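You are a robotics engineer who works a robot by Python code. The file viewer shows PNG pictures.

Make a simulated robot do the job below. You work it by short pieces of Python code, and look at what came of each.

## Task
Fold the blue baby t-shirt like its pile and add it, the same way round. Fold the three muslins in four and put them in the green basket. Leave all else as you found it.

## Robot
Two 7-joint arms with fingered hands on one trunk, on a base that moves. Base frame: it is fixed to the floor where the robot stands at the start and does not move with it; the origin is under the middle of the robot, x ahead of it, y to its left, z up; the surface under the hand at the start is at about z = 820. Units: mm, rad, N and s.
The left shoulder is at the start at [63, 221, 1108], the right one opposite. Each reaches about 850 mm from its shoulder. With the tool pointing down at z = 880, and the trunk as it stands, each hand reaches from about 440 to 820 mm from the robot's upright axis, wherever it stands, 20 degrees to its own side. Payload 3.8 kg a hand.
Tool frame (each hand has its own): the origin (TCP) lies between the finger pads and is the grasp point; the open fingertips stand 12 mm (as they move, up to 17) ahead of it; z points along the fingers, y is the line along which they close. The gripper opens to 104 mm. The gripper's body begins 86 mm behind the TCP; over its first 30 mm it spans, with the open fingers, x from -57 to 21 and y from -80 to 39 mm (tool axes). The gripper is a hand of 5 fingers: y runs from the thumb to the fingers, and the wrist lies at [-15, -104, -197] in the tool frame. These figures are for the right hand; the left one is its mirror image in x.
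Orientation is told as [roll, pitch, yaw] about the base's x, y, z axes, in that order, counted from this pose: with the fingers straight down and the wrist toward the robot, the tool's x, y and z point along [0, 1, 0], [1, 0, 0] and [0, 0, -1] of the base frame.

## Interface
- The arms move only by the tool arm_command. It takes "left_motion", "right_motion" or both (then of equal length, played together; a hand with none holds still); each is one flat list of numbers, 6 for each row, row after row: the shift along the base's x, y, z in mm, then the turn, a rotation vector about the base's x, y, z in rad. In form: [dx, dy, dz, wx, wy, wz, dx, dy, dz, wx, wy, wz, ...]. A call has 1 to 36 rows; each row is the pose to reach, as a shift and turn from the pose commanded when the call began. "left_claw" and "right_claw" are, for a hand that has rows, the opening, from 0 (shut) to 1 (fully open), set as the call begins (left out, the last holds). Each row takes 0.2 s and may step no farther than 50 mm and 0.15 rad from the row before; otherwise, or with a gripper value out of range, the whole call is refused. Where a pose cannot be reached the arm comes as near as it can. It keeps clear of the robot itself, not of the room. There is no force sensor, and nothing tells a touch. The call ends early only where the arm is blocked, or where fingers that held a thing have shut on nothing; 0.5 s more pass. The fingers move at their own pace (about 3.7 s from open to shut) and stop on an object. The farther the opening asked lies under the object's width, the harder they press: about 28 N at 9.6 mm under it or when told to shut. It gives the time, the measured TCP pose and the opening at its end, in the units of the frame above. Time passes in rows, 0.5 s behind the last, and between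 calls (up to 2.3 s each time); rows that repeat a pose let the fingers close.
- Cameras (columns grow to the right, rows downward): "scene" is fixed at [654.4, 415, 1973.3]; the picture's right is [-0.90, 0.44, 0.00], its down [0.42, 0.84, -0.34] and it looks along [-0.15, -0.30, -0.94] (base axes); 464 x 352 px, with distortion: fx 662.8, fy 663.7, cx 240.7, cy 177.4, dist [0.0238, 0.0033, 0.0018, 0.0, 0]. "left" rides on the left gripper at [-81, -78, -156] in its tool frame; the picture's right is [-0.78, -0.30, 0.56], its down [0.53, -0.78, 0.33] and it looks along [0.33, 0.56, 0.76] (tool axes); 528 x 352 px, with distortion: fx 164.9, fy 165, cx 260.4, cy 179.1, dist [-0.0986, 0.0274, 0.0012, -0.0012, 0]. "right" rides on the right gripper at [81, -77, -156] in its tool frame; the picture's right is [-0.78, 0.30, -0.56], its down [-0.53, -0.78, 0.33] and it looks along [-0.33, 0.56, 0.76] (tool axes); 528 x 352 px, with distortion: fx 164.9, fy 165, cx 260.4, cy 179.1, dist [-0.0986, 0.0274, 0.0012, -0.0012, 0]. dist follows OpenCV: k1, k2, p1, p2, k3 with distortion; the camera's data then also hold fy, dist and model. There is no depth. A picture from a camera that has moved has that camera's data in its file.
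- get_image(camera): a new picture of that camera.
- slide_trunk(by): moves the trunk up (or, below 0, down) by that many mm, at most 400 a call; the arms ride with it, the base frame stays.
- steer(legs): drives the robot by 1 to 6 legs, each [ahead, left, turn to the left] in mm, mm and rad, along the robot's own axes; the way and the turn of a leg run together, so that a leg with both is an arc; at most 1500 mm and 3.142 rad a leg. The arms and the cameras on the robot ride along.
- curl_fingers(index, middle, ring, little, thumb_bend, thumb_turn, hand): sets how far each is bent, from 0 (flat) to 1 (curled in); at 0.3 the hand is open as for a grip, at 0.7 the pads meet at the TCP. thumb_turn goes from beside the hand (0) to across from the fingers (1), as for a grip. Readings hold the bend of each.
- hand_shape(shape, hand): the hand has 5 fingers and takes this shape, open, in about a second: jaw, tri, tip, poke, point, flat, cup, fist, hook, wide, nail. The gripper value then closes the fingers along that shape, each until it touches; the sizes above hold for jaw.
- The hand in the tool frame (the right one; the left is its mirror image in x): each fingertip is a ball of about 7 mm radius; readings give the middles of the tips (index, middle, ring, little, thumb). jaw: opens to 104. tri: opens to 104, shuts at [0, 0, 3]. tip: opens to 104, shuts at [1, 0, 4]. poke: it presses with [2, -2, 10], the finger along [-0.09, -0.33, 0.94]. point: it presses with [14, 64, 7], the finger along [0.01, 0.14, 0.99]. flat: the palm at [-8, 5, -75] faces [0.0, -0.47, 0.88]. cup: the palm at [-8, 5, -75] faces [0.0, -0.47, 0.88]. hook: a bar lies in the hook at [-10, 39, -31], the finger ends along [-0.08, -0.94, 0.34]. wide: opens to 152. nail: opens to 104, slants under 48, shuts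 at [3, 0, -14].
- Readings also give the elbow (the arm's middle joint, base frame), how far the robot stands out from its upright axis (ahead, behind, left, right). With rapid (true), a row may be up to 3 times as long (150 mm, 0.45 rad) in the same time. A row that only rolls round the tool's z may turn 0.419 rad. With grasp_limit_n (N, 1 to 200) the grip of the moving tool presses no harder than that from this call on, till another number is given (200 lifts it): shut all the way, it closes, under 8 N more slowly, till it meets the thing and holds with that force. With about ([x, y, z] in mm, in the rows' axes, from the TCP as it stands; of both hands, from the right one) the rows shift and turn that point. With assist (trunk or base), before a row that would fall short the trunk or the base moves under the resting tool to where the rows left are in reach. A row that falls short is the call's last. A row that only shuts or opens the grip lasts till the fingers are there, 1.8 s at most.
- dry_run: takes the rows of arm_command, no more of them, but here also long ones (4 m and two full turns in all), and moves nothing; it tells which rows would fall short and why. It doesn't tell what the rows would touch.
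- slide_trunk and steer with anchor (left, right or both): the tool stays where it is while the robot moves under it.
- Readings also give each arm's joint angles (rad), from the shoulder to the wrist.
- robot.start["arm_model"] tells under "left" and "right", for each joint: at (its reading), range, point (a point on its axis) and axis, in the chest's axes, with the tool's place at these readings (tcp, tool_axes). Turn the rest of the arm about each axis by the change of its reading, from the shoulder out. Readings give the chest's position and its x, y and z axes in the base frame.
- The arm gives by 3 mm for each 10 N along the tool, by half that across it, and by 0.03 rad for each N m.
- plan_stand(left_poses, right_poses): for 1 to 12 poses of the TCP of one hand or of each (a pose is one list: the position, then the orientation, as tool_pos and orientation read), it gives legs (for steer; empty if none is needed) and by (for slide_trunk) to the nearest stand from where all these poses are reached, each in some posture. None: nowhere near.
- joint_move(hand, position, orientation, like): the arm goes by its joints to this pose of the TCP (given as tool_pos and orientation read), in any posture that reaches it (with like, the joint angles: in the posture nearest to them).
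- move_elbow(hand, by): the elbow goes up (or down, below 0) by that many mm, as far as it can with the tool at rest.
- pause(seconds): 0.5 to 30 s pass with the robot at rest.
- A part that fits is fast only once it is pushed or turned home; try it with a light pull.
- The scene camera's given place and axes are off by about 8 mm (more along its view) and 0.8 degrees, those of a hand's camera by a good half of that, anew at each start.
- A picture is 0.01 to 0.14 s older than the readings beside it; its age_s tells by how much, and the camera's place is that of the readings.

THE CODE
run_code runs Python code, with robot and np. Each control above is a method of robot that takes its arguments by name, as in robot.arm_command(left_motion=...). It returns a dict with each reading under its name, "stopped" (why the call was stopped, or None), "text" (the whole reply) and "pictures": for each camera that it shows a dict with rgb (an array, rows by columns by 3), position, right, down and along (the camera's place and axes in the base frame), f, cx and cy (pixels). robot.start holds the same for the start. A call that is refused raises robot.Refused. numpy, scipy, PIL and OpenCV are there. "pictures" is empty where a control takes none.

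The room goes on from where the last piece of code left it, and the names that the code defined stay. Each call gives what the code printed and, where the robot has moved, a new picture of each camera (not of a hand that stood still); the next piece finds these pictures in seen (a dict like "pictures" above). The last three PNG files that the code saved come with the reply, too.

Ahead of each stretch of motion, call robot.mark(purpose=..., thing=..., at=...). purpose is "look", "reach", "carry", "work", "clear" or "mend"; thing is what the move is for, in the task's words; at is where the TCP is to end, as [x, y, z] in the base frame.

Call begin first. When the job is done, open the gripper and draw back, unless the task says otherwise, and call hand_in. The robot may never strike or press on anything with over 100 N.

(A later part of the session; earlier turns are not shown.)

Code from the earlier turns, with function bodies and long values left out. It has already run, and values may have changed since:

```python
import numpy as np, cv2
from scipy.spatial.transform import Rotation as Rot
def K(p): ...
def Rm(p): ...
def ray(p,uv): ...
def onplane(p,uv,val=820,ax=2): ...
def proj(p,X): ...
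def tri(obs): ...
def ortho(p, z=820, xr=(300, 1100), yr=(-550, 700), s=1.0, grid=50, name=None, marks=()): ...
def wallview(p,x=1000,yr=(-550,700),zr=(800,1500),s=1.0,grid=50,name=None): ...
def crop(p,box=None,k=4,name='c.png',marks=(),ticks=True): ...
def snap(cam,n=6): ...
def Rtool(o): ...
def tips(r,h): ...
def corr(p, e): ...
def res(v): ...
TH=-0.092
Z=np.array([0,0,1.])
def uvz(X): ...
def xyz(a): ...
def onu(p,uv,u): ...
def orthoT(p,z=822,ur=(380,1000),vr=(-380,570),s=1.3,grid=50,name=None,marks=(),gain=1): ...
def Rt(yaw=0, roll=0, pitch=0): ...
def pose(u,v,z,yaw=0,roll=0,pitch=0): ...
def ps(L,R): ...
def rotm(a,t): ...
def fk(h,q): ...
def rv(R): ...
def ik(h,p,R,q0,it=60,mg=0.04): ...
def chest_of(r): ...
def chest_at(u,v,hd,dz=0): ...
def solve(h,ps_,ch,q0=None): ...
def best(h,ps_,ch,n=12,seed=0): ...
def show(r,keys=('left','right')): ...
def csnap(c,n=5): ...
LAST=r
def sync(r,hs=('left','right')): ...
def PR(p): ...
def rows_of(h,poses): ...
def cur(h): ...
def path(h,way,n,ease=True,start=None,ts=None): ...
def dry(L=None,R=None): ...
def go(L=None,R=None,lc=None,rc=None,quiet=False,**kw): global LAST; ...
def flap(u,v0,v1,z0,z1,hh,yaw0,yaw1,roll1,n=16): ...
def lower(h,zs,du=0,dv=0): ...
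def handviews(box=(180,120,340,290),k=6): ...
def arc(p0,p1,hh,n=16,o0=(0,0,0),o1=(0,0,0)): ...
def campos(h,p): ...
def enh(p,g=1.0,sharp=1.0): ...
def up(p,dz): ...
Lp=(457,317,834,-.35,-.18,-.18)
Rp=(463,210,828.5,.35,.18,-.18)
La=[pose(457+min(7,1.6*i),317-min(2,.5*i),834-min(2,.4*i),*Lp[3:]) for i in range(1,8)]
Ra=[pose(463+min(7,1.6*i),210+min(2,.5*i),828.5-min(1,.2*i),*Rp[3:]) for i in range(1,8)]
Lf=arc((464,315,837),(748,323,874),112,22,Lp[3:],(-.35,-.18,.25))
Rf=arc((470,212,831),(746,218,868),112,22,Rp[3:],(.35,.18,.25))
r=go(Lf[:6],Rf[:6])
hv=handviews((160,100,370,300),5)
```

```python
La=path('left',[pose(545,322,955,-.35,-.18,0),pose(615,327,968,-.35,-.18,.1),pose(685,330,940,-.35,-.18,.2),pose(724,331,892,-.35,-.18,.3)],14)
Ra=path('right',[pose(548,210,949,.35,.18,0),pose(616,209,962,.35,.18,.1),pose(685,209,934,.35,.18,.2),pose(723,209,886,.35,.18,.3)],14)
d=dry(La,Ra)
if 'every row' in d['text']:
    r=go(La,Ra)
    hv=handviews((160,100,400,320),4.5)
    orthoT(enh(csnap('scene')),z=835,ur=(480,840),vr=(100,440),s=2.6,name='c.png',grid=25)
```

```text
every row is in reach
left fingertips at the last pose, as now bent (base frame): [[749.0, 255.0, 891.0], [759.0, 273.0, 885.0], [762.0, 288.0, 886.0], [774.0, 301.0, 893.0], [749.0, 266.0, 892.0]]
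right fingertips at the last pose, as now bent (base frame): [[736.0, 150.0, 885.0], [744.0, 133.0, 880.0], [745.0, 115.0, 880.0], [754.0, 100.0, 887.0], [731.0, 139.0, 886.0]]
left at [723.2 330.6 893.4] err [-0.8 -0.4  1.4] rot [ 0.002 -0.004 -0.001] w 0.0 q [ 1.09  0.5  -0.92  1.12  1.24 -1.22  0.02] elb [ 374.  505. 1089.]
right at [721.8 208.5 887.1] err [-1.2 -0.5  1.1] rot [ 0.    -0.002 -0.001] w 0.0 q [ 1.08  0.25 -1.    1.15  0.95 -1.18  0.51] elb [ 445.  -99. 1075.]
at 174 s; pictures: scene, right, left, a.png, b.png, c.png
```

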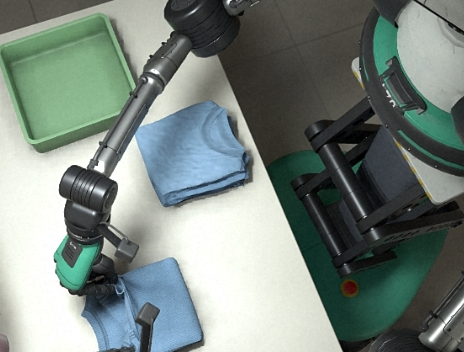

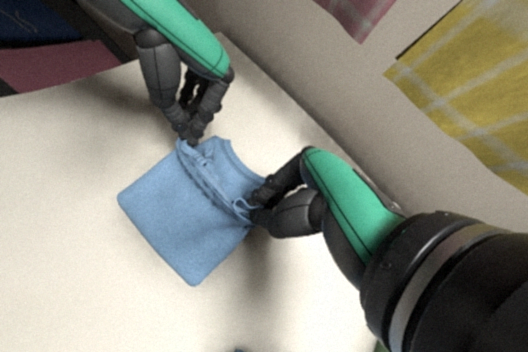

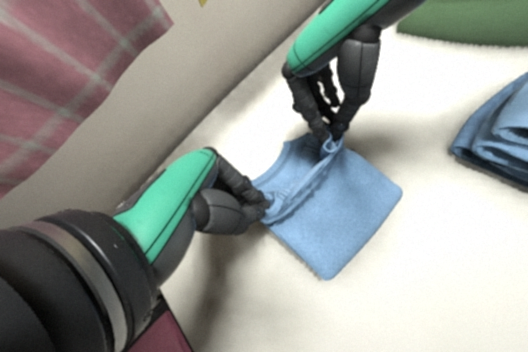

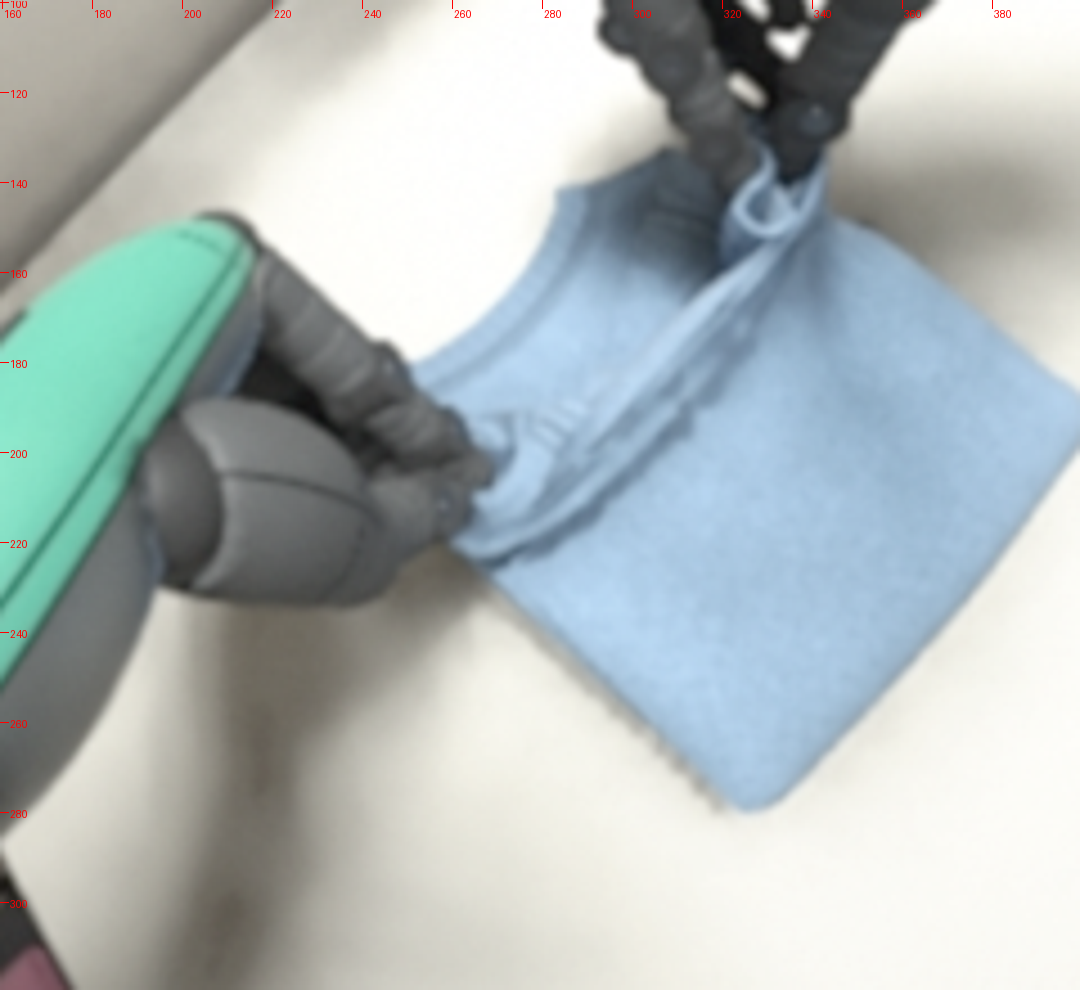

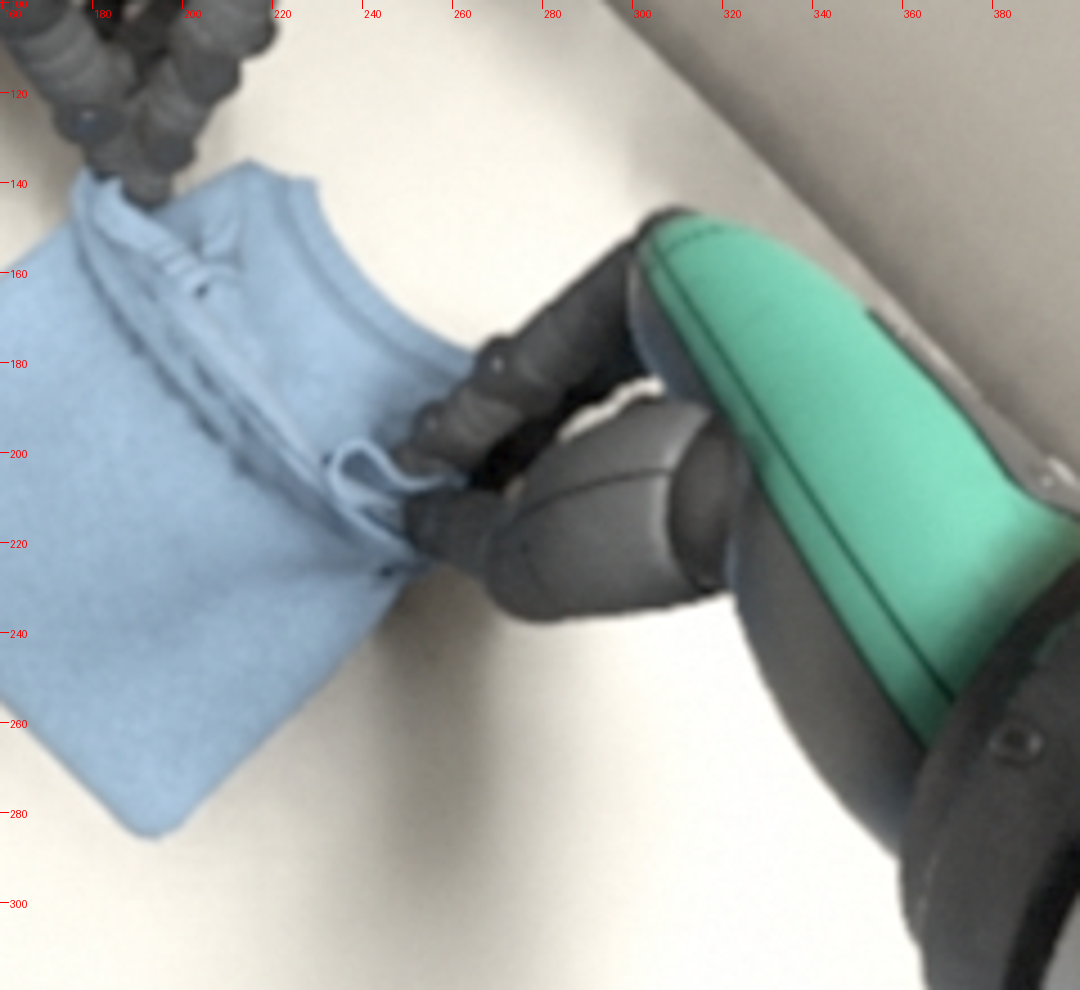

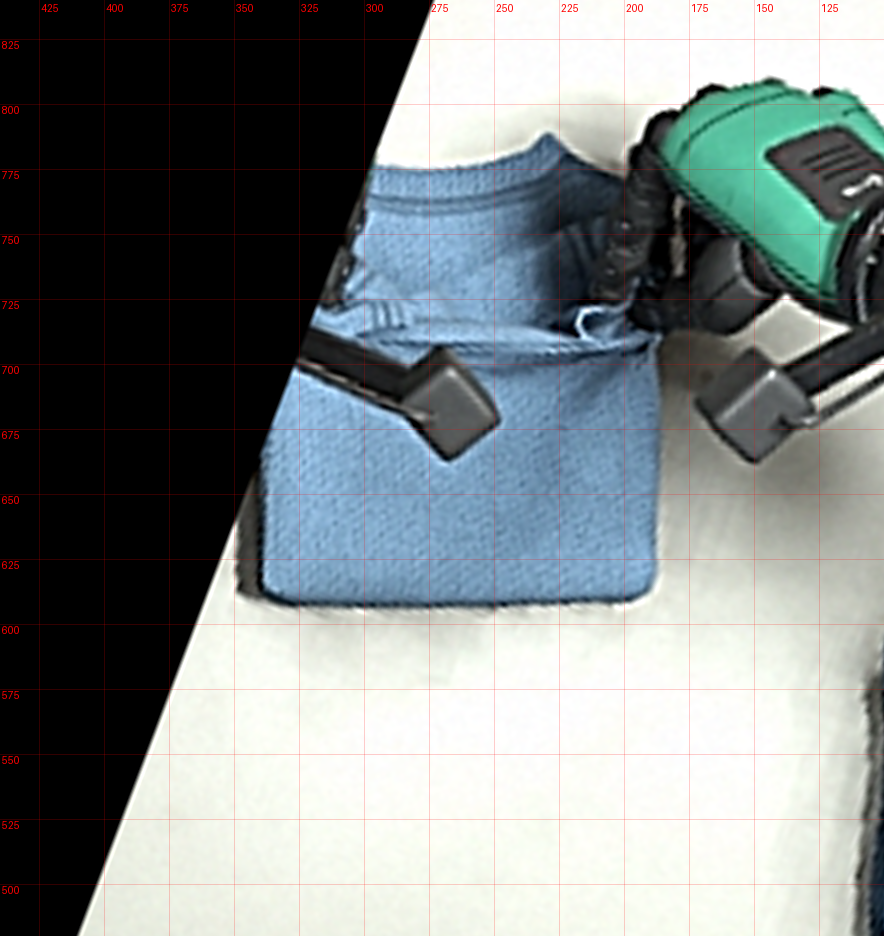

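```python
La=path('left',[pose(747,331,872,-.35,-.18,.33)],5)
Ra=path('right',[pose(746,209,866,.35,.18,.33)],5)
us=[747,747,750,757,767,778,786,790];zs=[872,873,874,874,873,873,877,888];ps_=[.33,.33,.3,.25,.17,.08,.0,-.05]
L1=[pose(u,331,z,-.35,-.18,p) for u,z,p in zip(us,zs,ps_)]
R1=[pose(u-1,209,z-6,.35,.18,p) for u,z,p in zip(us,zs,ps_)]
L2=path('left',[pose(770,345,930,-.35,-.18,-.1),pose(640,420,965,-.4,-.1,-.15)],10,start=L1[-1])
R2=path('right',[pose(768,205,925,.35,.15,-.15),pose(630,190,950,.25,.05,-.3)],10,start=R1[-1])
d=dry(La+L1+L2,Ra+R1+R2)
if 'every row' in d['text']:
    r=go(La,Ra)
    orthoT(enh(csnap('scene')),z=835,ur=(480,840),vr=(100,440),s=2.6,name='c.png',grid=25)
    hv=handviews((160,100,400,320),4.5)
```

```text
every row is in reach
left fingertips at the last pose, as now bent (base frame): [[675.0, 352.0, 963.0], [686.0, 370.0, 963.0], [688.0, 384.0, 966.0], [695.0, 398.0, 977.0], [675.0, 362.0, 964.0]]
right fingertips at the last pose, as now bent (base frame): [[646.0, 140.0, 948.0], [652.0, 121.0, 949.0], [648.0, 104.0, 952.0], [649.0, 89.0, 965.0], [638.0, 130.0, 946.0]]
left at [746.8 330.8 873.2] err [-0.2 -0.2  1.2] rot [-0.001 -0.009 -0.004] w 0.0 q [ 1.15  0.37 -0.92  0.84  1.26 -1.2  -0.12] elb [ 396.  472. 1097.]
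right at [744.9 209.2 867.3] err [-1.1  0.2  1.3] rot [-0.    -0.005 -0.004] w 0.0 q [ 1.12  0.15 -0.99  0.91  0.99 -1.12  0.37] elb [ 451.  -69. 1084.]
at 178 s; pictures: scene, right, left, c.png, a.png, b.png
```

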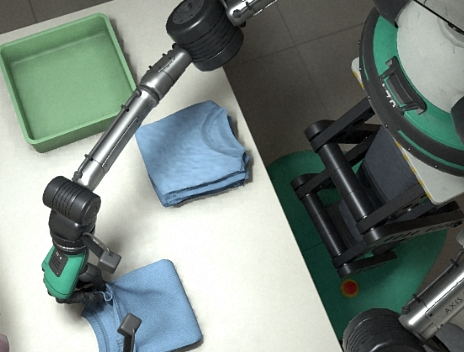

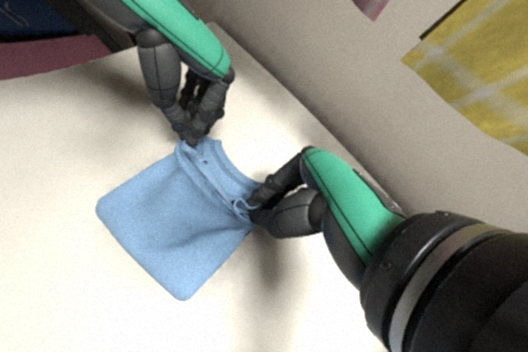

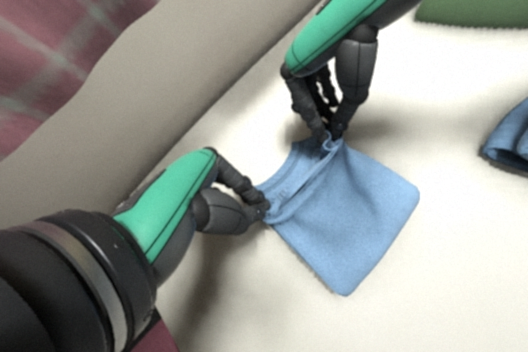

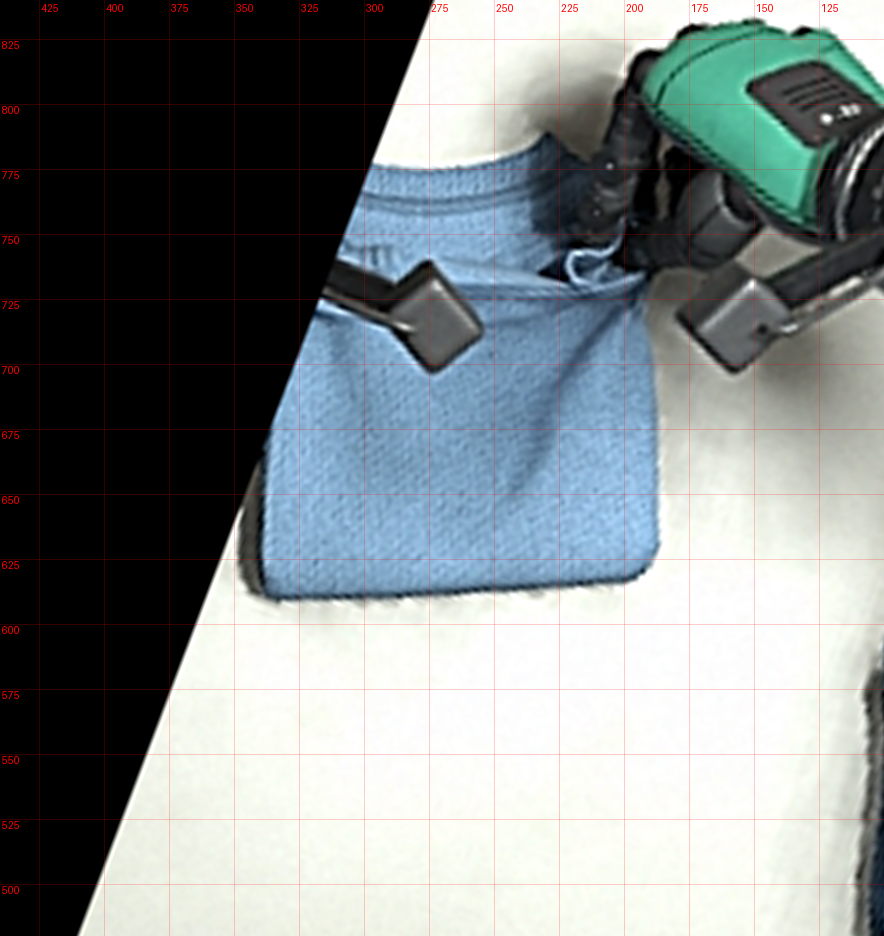

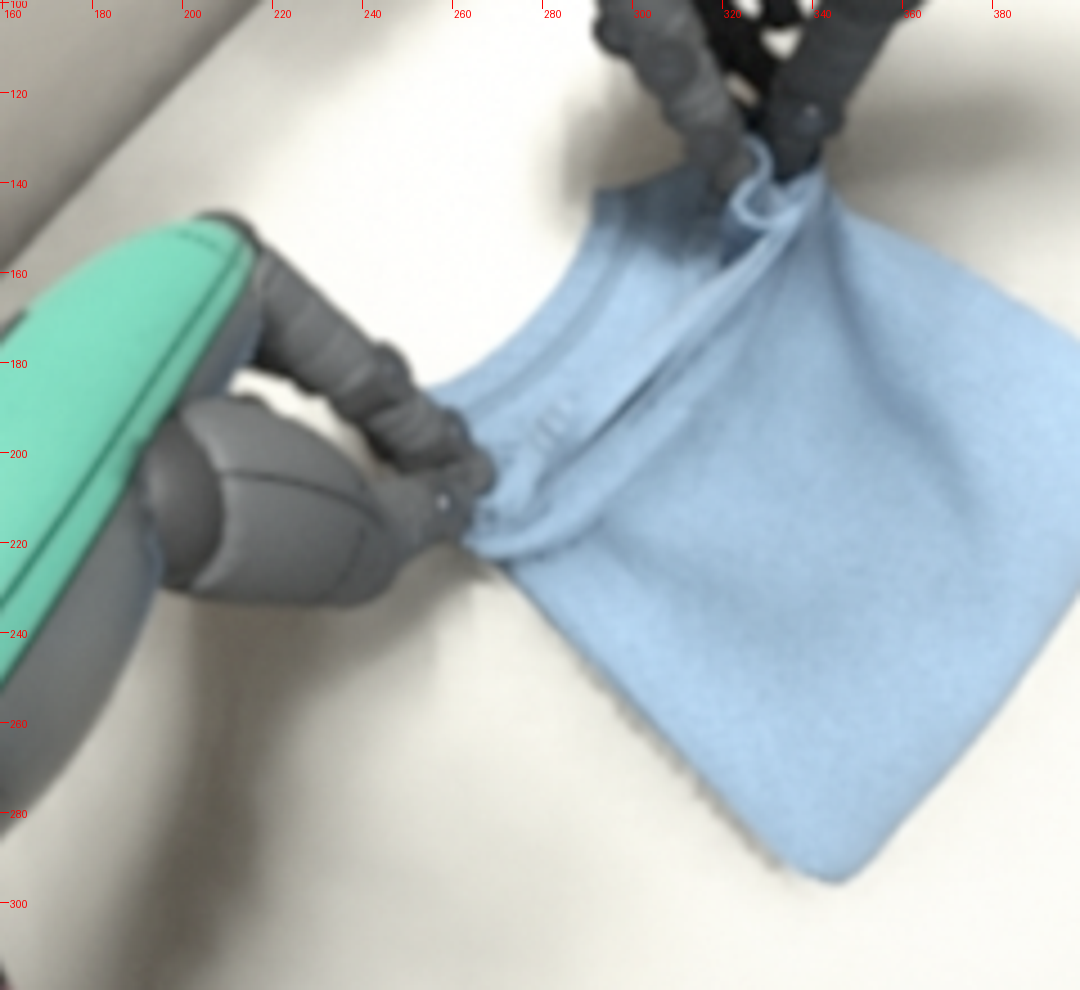

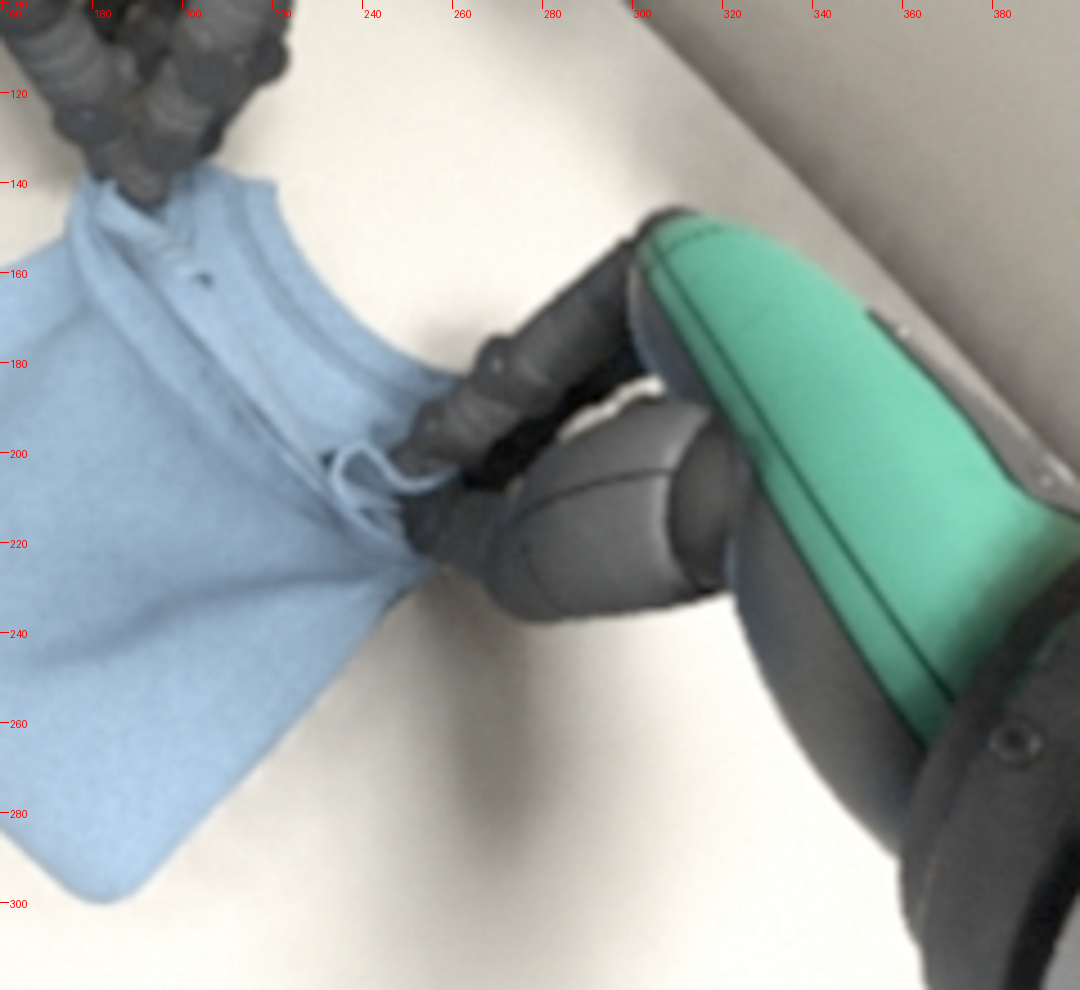

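```python
robot.mark(purpose='clear',thing='blue baby t-shirt, hem',at=R2[-1][:3])
zs=[871,871,870,869,868,868,872,884]
L1=[pose(u,331,z,-.35,-.18,p) for u,z,p in zip(us,zs,ps_)]
R1=[pose(u-1,209,z-6,.35,.18,p) for u,z,p in zip(us,zs,ps_)]
r=go(L1+L2,R1+R2,lc=.16,rc=.16)
hv={c:csnap(c,10) for c in ('left','right','scene')}
crop(enh(hv['left']),(230,60,430,230),5,'a.png')
crop(enh(hv['right']),(110,60,310,230),5,'b.png')
orthoT(enh(hv['scene']),z=840,ur=(480,840),vr=(100,440),s=2.6,name='c.png',grid=25)
```

```text
left at [638.9 420.2 966.9] err [-1.1  0.2  1.9] rot [-0.002 -0.008  0.004] w 17.2 q [ 0.74  1.18 -0.76  1.95  1.16 -0.81  0.2 ] elb [ 223.  636. 1128.]
right at [629.4 189.4 951.3] err [-0.6 -0.6  1.3] rot [-0.003 -0.007 -0.003] w 16.8 q [ 0.88  0.5  -1.16  2.04  0.09 -1.43  1.09] elb [ 400. -171. 1037.]
at 182 s; pictures: scene, right, left, a.png, b.png, c.png
```

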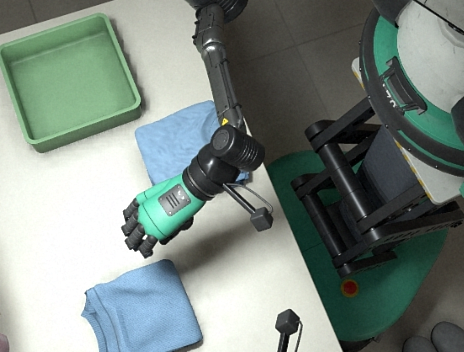

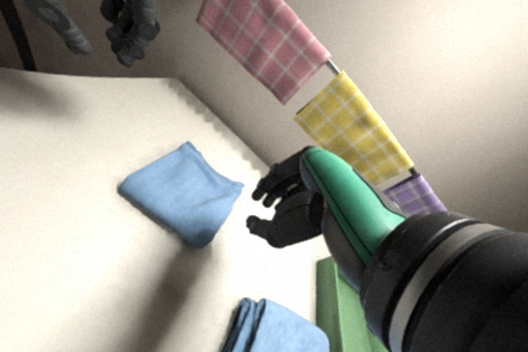

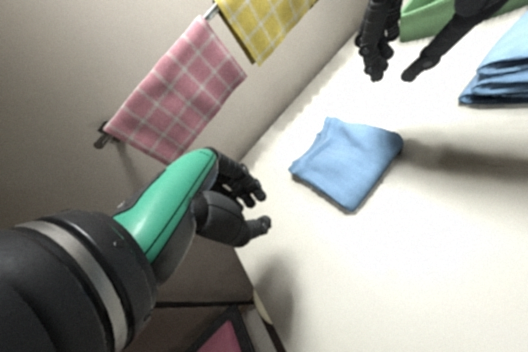

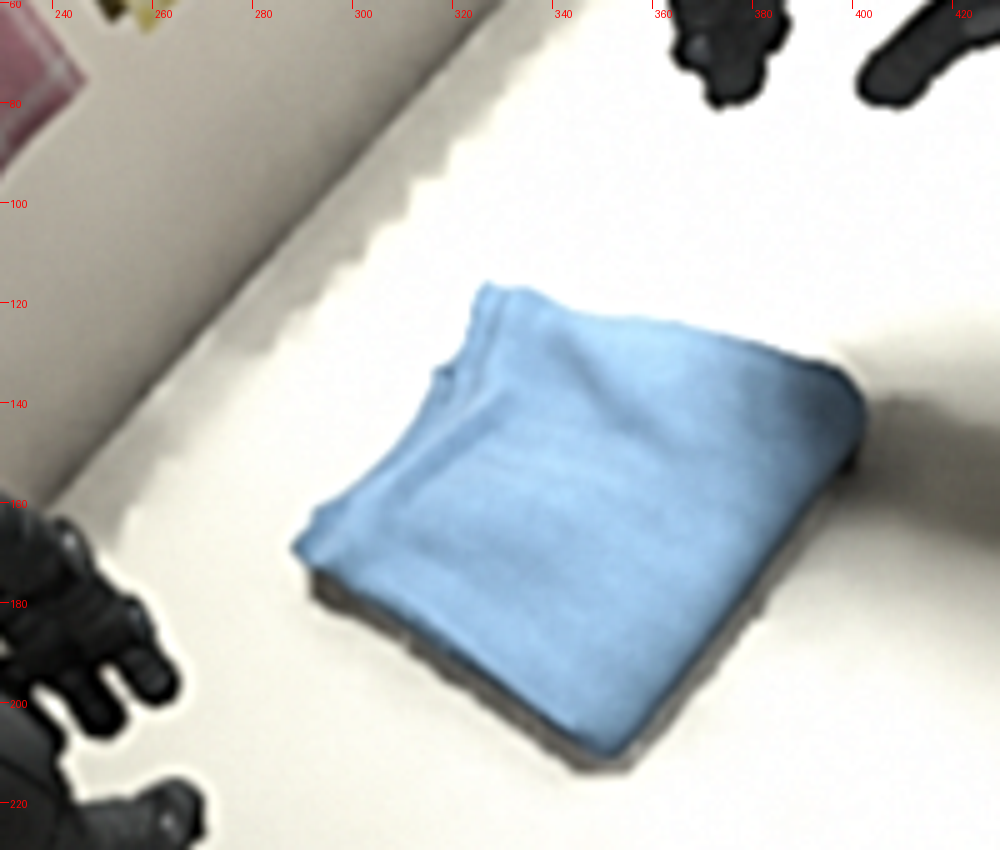

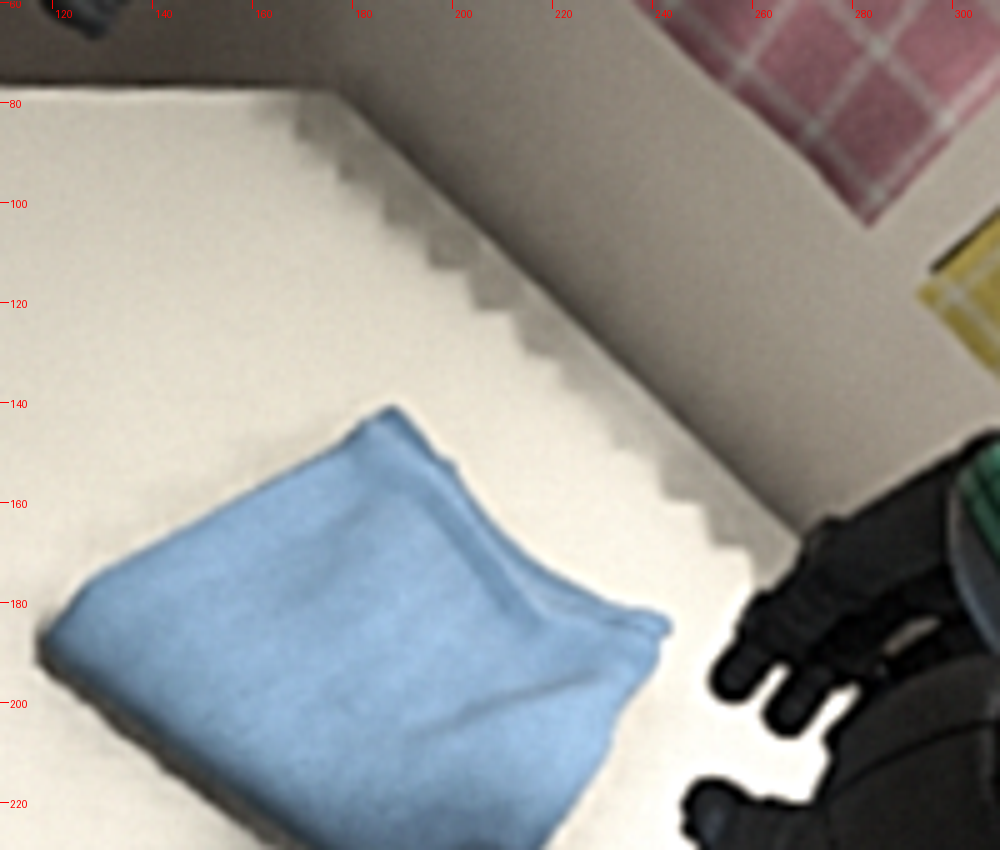

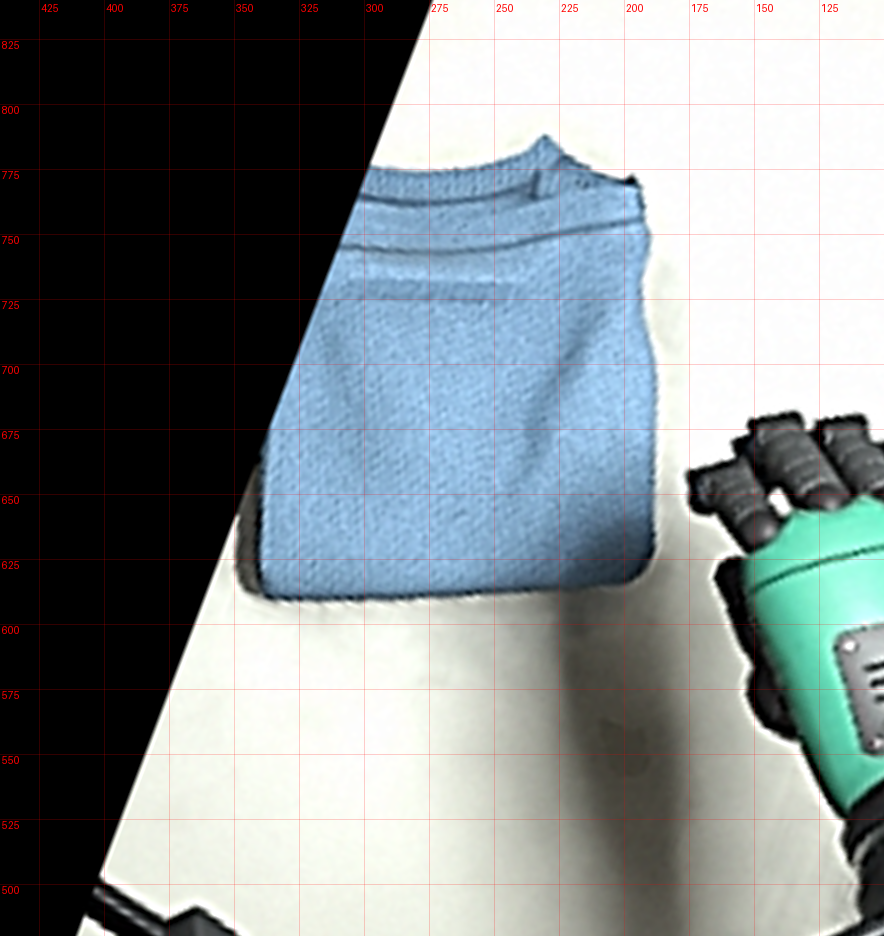

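```python
def chest_moved(du,dv,dh=0):
    cp,cR=chest_of(LAST);b1=LAST['robot x, y, heading'];Rz=rotm(Z,dh);o=np.r_[b1[:2],0]
    return o+xyz([du,dv,0])+Rz@(cp-o),Rz@cR
def chk(h,pp,ch):
    return [round(best(h,p,ch,n=8)[1]) for p in pp]
for b in [(0,0,0),(-60,-60,0),(-100,-100,-.09),(-60,-120,-.09)]:
    ch=chest_moved(*b);print(b)
    for pit in (.3,.6,.9):
        W=[(440,1025),(500,1008),(560,960),(600,895)]
        print('  ',pit,'one',chk('right',[pose(u,28,z,0,0,pit) for u,z in W],ch),'twoR',chk('right',[pose(u,-25,z,.35,.2,pit) for u,z in W],ch),'twoL',chk('left',[pose(u,80,z,-.35,-.2,pit) for u,z in W],ch))
ch=chest_moved(0,0)
print(chk('right',[pose(632,215,845,.35,.2,-.6),pose(680,215,960,.35,.2,-.3),pose(700,215,1030,.35,.2,0)],ch),chk('left',[pose(632,315,845,-.35,-.2,-.6),pose(680,315,960,-.35,-.2,-.3),pose(700,315,1030,-.35,-.2,0)],ch))
for n,o in {'fold mid left':[('left',(350,211)),('right',(117,187))]}.items(): print(uvz(tri([(hv[c],uv) for c,uv in o])[0]))
crop(enh(hv['right']),(105,130,265,260),7,'a.png',marks=xyz([[612,v,z] for v in (200,265,330) for z in (820,835,850)]))
```

```text
(0, 0, 0)
   0.3 one [22, 0, 0, 0] twoR [24, 0, 0, 0] twoL [0, 0, 0, 0]
   0.6 one [0, 0, 0, 0] twoR [0, 0, 0, 0] twoL [0, 0, 0, 0]
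   0.9 one [0, 0, 0, 0] twoR [0, 0, 0, 0] twoL [0, 0, 0, 0]
(-60, -60, 0)
   0.3 one [0, 0, 0, 0] twoR [0, 0, 0, 0] twoL [0, 0, 0, 0]
   0.6 one [0, 0, 0, 0] twoR [0, 0, 0, 0] twoL [0, 0, 0, 0]
   0.9 one [0, 0, 0, 0] twoR [0, 0, 0, 0] twoL [0, 0, 0, 14]
(-100, -100, -0.09)
   0.3 one [0, 0, 0, 0] twoR [0, 0, 0, 0] twoL [0, 0, 0, 0]
   0.6 one [0, 0, 0, 0] twoR [0, 0, 0, 0] twoL [0, 0, 0, 0]
   0.9 one [0, 0, 0, 27] twoR [0, 0, 0, 20] twoL [0, 0, 0, 20]
(-60, -120, -0.09)
   0.3 one [0, 0, 0, 0] twoR [0, 0, 0, 0] twoL [0, 0, 0, 0]
   0.6 one [0, 0, 0, 0] twoR [0, 0, 0, 0] twoL [0, 0, 0, 0]
   0.9 one [0, 0, 0, 5] twoR [0, 0, 0, 0] twoL [0, 0, 0, 0]
[0, 0, 0] [0, 0, 0]
[609.398 339.196 829.151]
at 182 s; pictures: a.png
```

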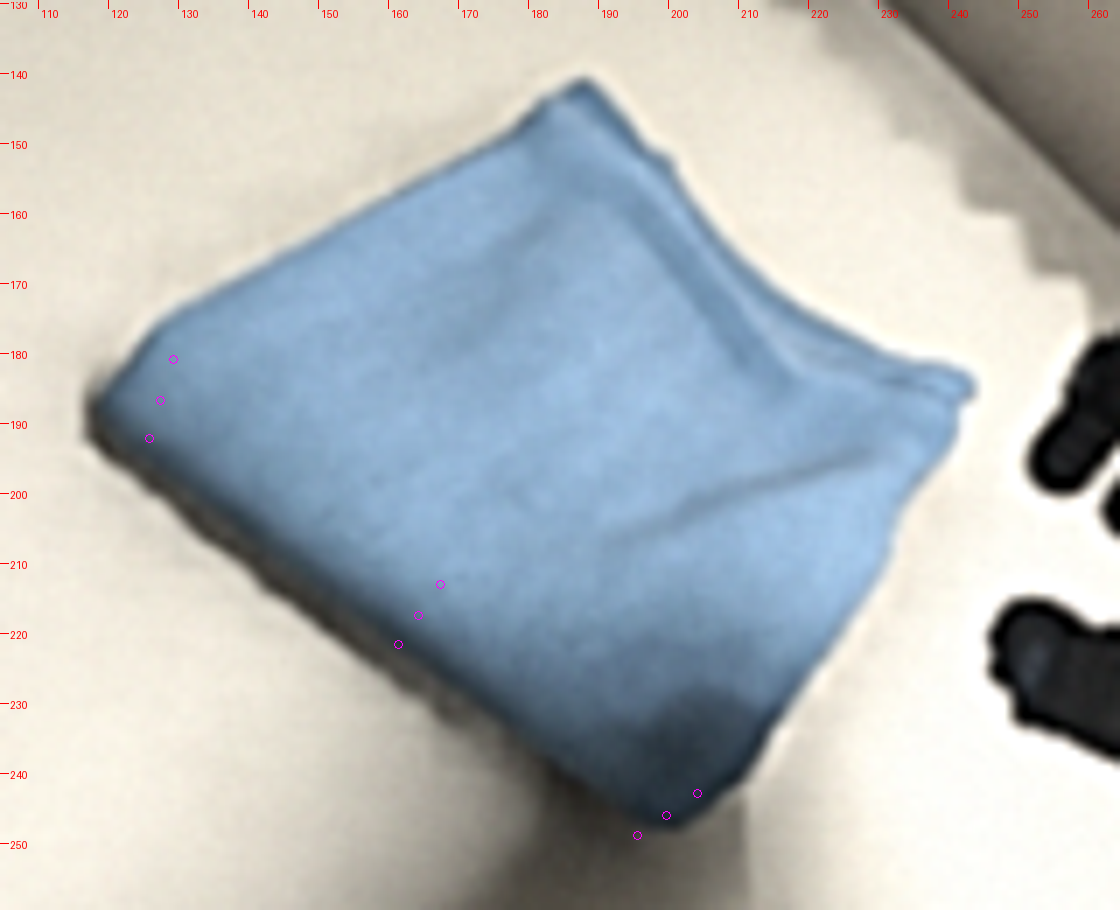

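```python
def pose2(u,v,z,roll=0,pitch=0,yaw=0):
    # roll about the closing axis first, then pitch, then yaw (table frame)
    R=Rot.from_rotvec((TH+yaw)*Z)*Rot.from_rotvec([0,pitch,0])*Rot.from_rotvec([roll,0,0])
    return list(map(float,np.r_[xyz([u,v,z]),R.as_euler('xyz')]))
RO=.38
La=path('left',[pose2(615,335,915,-RO,-.5),pose2(620,314,872,-RO,-.6)],10)
Ra=path('right',[pose2(622,210,905,RO,-.5),pose2(626,215,867,RO,-.6)],10)
def both(W,n,start=(None,None),hw=49.5):
    return path('left',[pose2(u,v+hw,z+2.5,-RO,p) for u,v,z,p in W],n,start=start[0]),path('right',[pose2(u,v-hw,z-2.5,RO,p) for u,v,z,p in W],n,start=start[1])
Lb,Rb=both([(633,264,838,-.6),(690,264,975,-.2),(660,230,1050,.1),(470,90,1050,.55),(440,28,1025,.6),(500,28,1008,.7),(560,28,960,.8),(600,28,895,.9)],26,(La[-1],Ra[-1]))
print(min(np.linalg.norm(campos('left',a)-campos('right',b)) for a,b in zip(La+Lb,Ra+Rb)))
d=dry(La+Lb,Ra+Rb)
```

```text
64.36776158924366
every row is in reach
left fingertips at the last pose, as now bent (base frame): [[611.0, 14.0, 887.0], [608.0, 31.0, 883.0], [608.0, 48.0, 880.0], [616.0, 66.0, 882.0], [592.0, 22.0, 910.0]]
right fingertips at the last pose, as now bent (base frame): [[604.0, -70.0, 881.0], [597.0, -86.0, 877.0], [594.0, -103.0, 876.0], [598.0, -122.0, 877.0], [583.0, -74.0, 905.0]]
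at 182 s; pictures: scene
```

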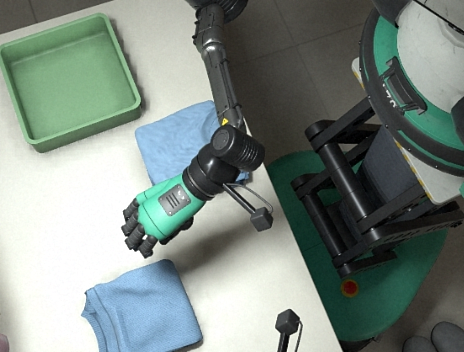

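```python
robot.mark(purpose='reach',thing='blue baby t-shirt, fold edge of the packet',at=pose2(626,215,842)[:3])
La=path('left',[pose2(612,335,915,-RO,-.5),pose2(616,314,880,-RO,-.6)],10)
Ra=path('right',[pose2(620,210,905,RO,-.5),pose2(622,215,875,RO,-.6)],10)
r=go(La,Ra,lc=.37,rc=.37)
hv={c:csnap(c,8) for c in ('left','right')}
for c,n in (('left','a.png'),('right','b.png')):
    T=tips(r,c);print(uvz(T).round(1));T2=T.copy();T2[:,2]-=30
    crop(enh(hv[c],.8),(130,70,400,290),4,n,marks=np.r_[T,T2,xyz([[612,v,z] for v in (215,314) for z in (822,837,852)])])
```

```text
left at [615.3 314.5 880.8] err [-0.7  0.5  0.8] rot [ 0.002 -0.004  0.005] w 38.4 q [ 0.02  0.81 -0.5   2.05 -0.19 -0.37  1.2 ] elb [ 147.  568. 1002.]
right at [621.2 214.7 876.1] err [-0.8 -0.3  1.1] rot [-0.004  0.001 -0.002] w 37.4 q [ 0.55  0.52 -1.22  1.92 -0.61 -1.02  1.69] elb [ 329. -184.  982.]
[[637.5 307.  893.9]
 [641.3 323.  889.4]
 [643.4 340.7 887.7]
 [642.  358.5 893.9]
 [594.5 313.8 862.8]]
[[644.  221.7 889.5]
 [646.8 205.4 884.1]
 [649.3 188.2 883.8]
 [646.5 170.4 887.9]
 [600.9 215.5 858.3]]
at 185 s; pictures: scene, right, left, a.png, b.png
```

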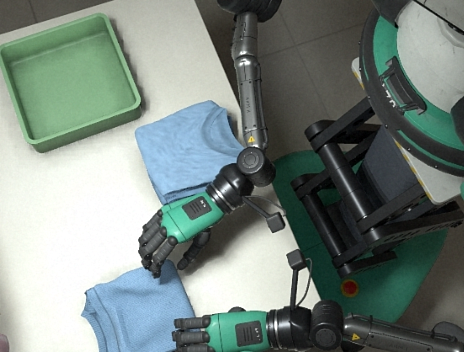

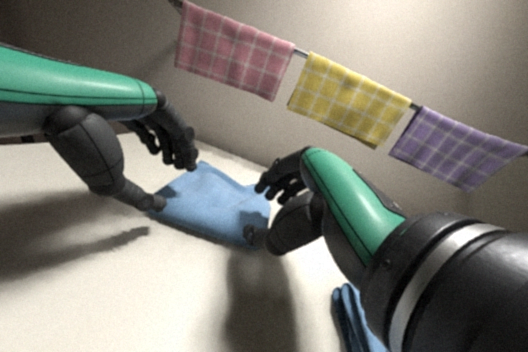

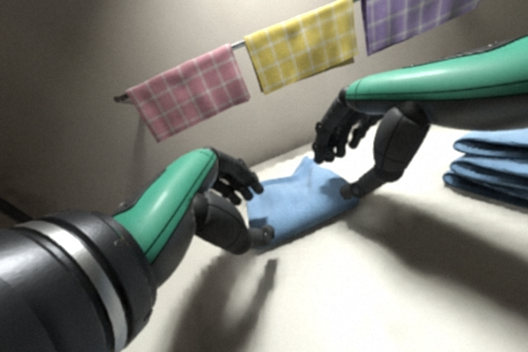

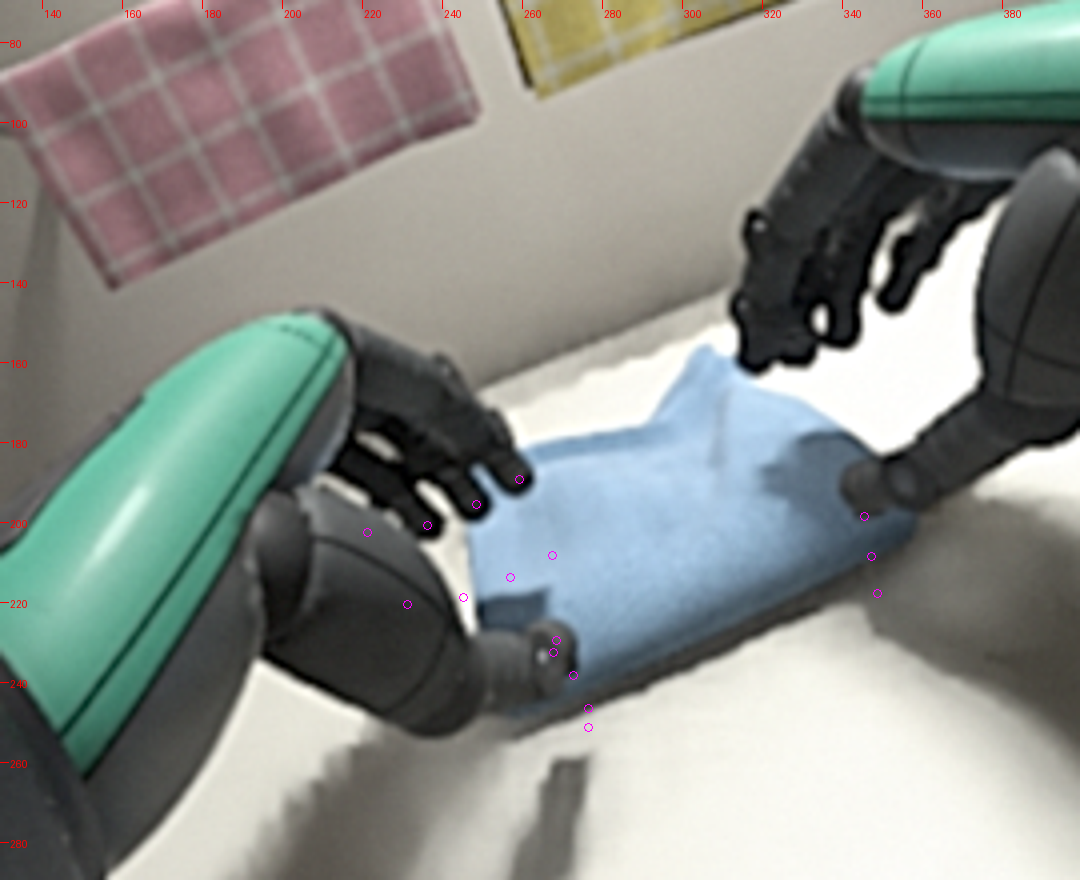

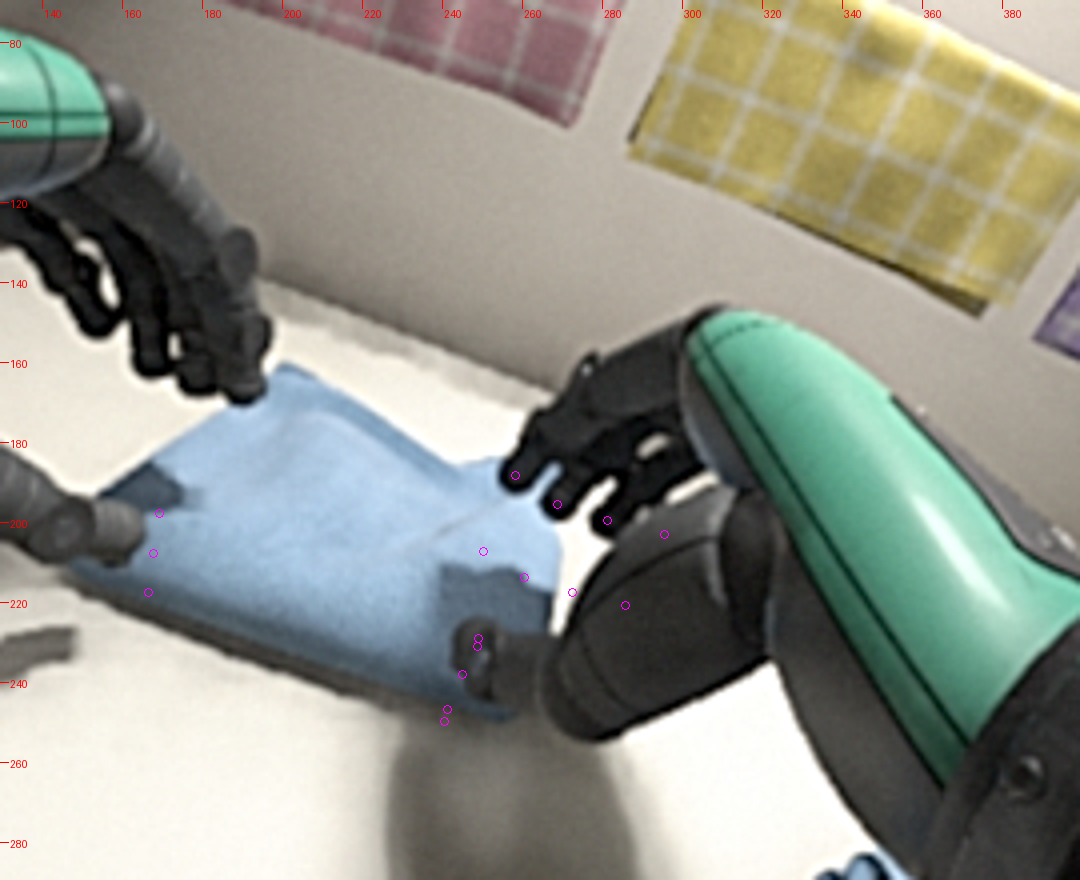

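```python
RAIL1=dict(hv)
La=[pose2(u,314,z,-RO,-.6) for u,z in ((617,869),(618,857),(620,850),(623,847.5))]
Ra=[pose2(u,215,z,RO,-.6) for u,z in ((623,864),(624,852),(626,845),(629,842))]
r=go(La,Ra)
hv=handviews((130,130,400,290),4)
```

```text
left at [621.7 314.2 850.5] err [-1.3  0.2  3. ] rot [ 0.    -0.004  0.004] w 38.3 q [ 0.02  0.73 -0.51  1.94 -0.23 -0.29  1.19] elb [146. 551. 987.]
right at [627.8 214.8 843.5] err [-1.2 -0.2  1.5] rot [-0.002  0.001 -0.002] w 36.0 q [ 0.52  0.49 -1.22  1.81 -0.69 -0.95  1.76] elb [ 324. -176.  975.]
at 187 s; pictures: scene, right, left, a.png, b.png
```

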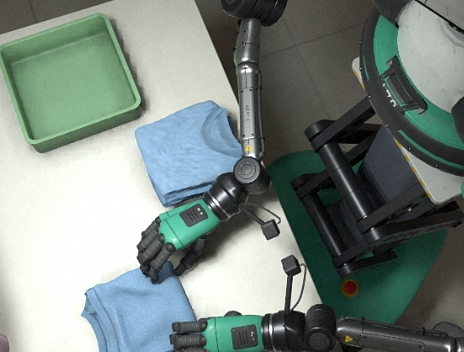

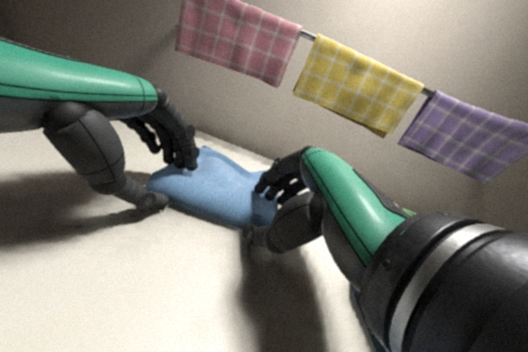

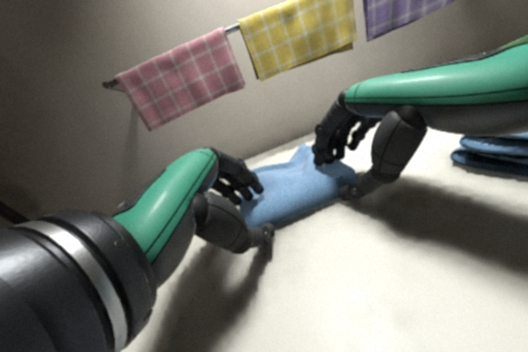

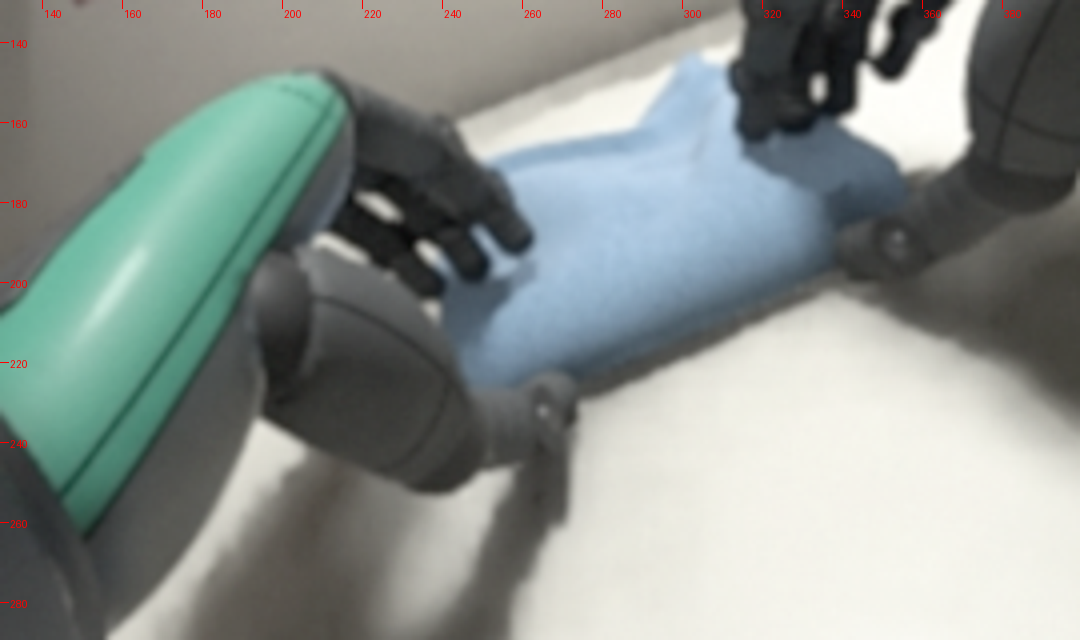

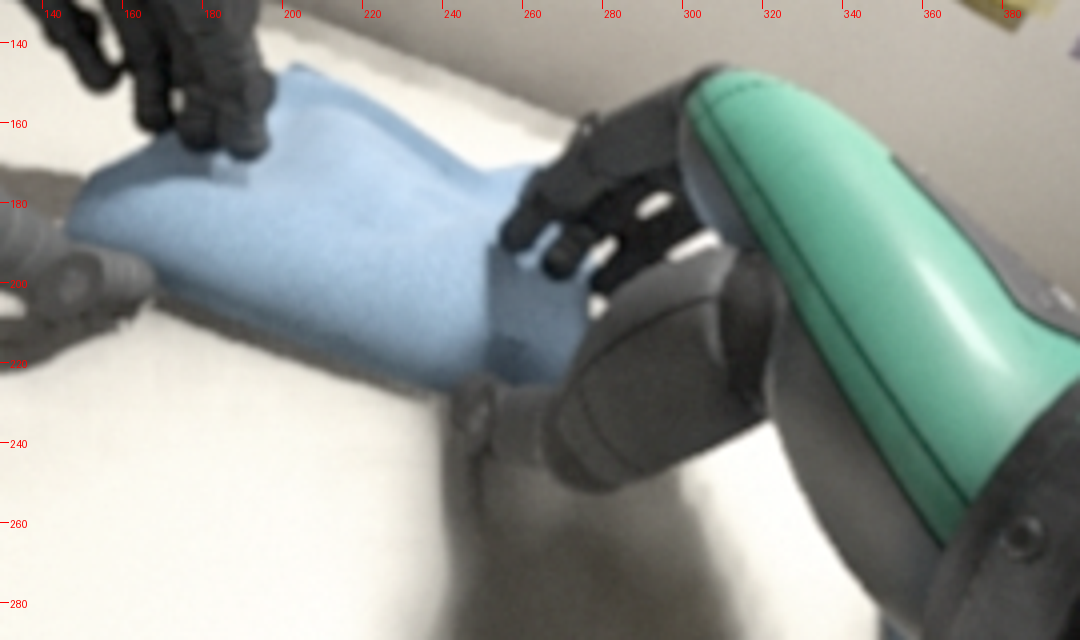

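```python
f=lambda i:min(1,i/6.)
La=[pose2(623+9*f(i),314,848-8*f(i),-RO,-.6) for i in range(1,10)]
Ra=[pose2(629+9*f(i),215,841.5-8*f(i),RO,-.6) for i in range(1,10)]
r=go(La,Ra,lc=0,rc=0)
print(r['left_fingertips'],r['right_fingertips'])
robot.mark(purpose='carry',thing='blue baby t-shirt, onto its pile',at=pose2(600,-22,895)[:3])
La=path('left',[pose2(640,314,875,-RO,-.55),pose2(655,314,915,-RO,-.45)],6)
Ra=path('right',[pose2(644,215,869,RO,-.55),pose2(658,215,909,RO,-.45)],6)
r=go(La,Ra)
hv=handviews((130,110,400,300),4)
```

```text
left at [631.4 314.  844.1] err [-0.6  0.   4.1] rot [ 0.002 -0.009  0.004] w 0.0 q [ 0.05  0.71 -0.52  1.89 -0.24 -0.27  1.18] elb [153. 546. 983.]
right at [638.1 215.1 836.6] err [0.1 0.1 3.1] rot [-0.003 -0.004 -0.003] w 0.0 q [ 0.52  0.48 -1.22  1.76 -0.7  -0.92  1.78] elb [ 326. -172.  975.]
[[-6.7, 7.5, 4.6], [12.2, 6.1, 5.6], [27.8, 1.4, 0.7], [43.8, 1.7, -12.4], [-0.4, -9.8, 4.2]] [[6.1, 7.1, 4.6], [-12.3, 8.3, 4.4], [-28.0, 0.7, 0.4], [-42.6, 1.7, -12.0], [0.5, -9.2, 3.2]]
left at [654.8 314.4 916.2] err [-0.2  0.4  1.2] rot [ 0.002 -0.006  0.001] w 0.0 q [ 0.43  0.93 -0.74  2.01  0.23 -0.56  1.13] elb [ 217.  594. 1044.]
right at [657.2 214.8 909.8] err [-0.8 -0.2  0.8] rot [-0.001 -0.002 -0.004] w 0.0 q [ 0.7   0.51 -1.14  1.92 -0.23 -1.06  1.52] elb [ 365. -177. 1004.]
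at 193 s; pictures: scene, right, left, a.png, b.png
```

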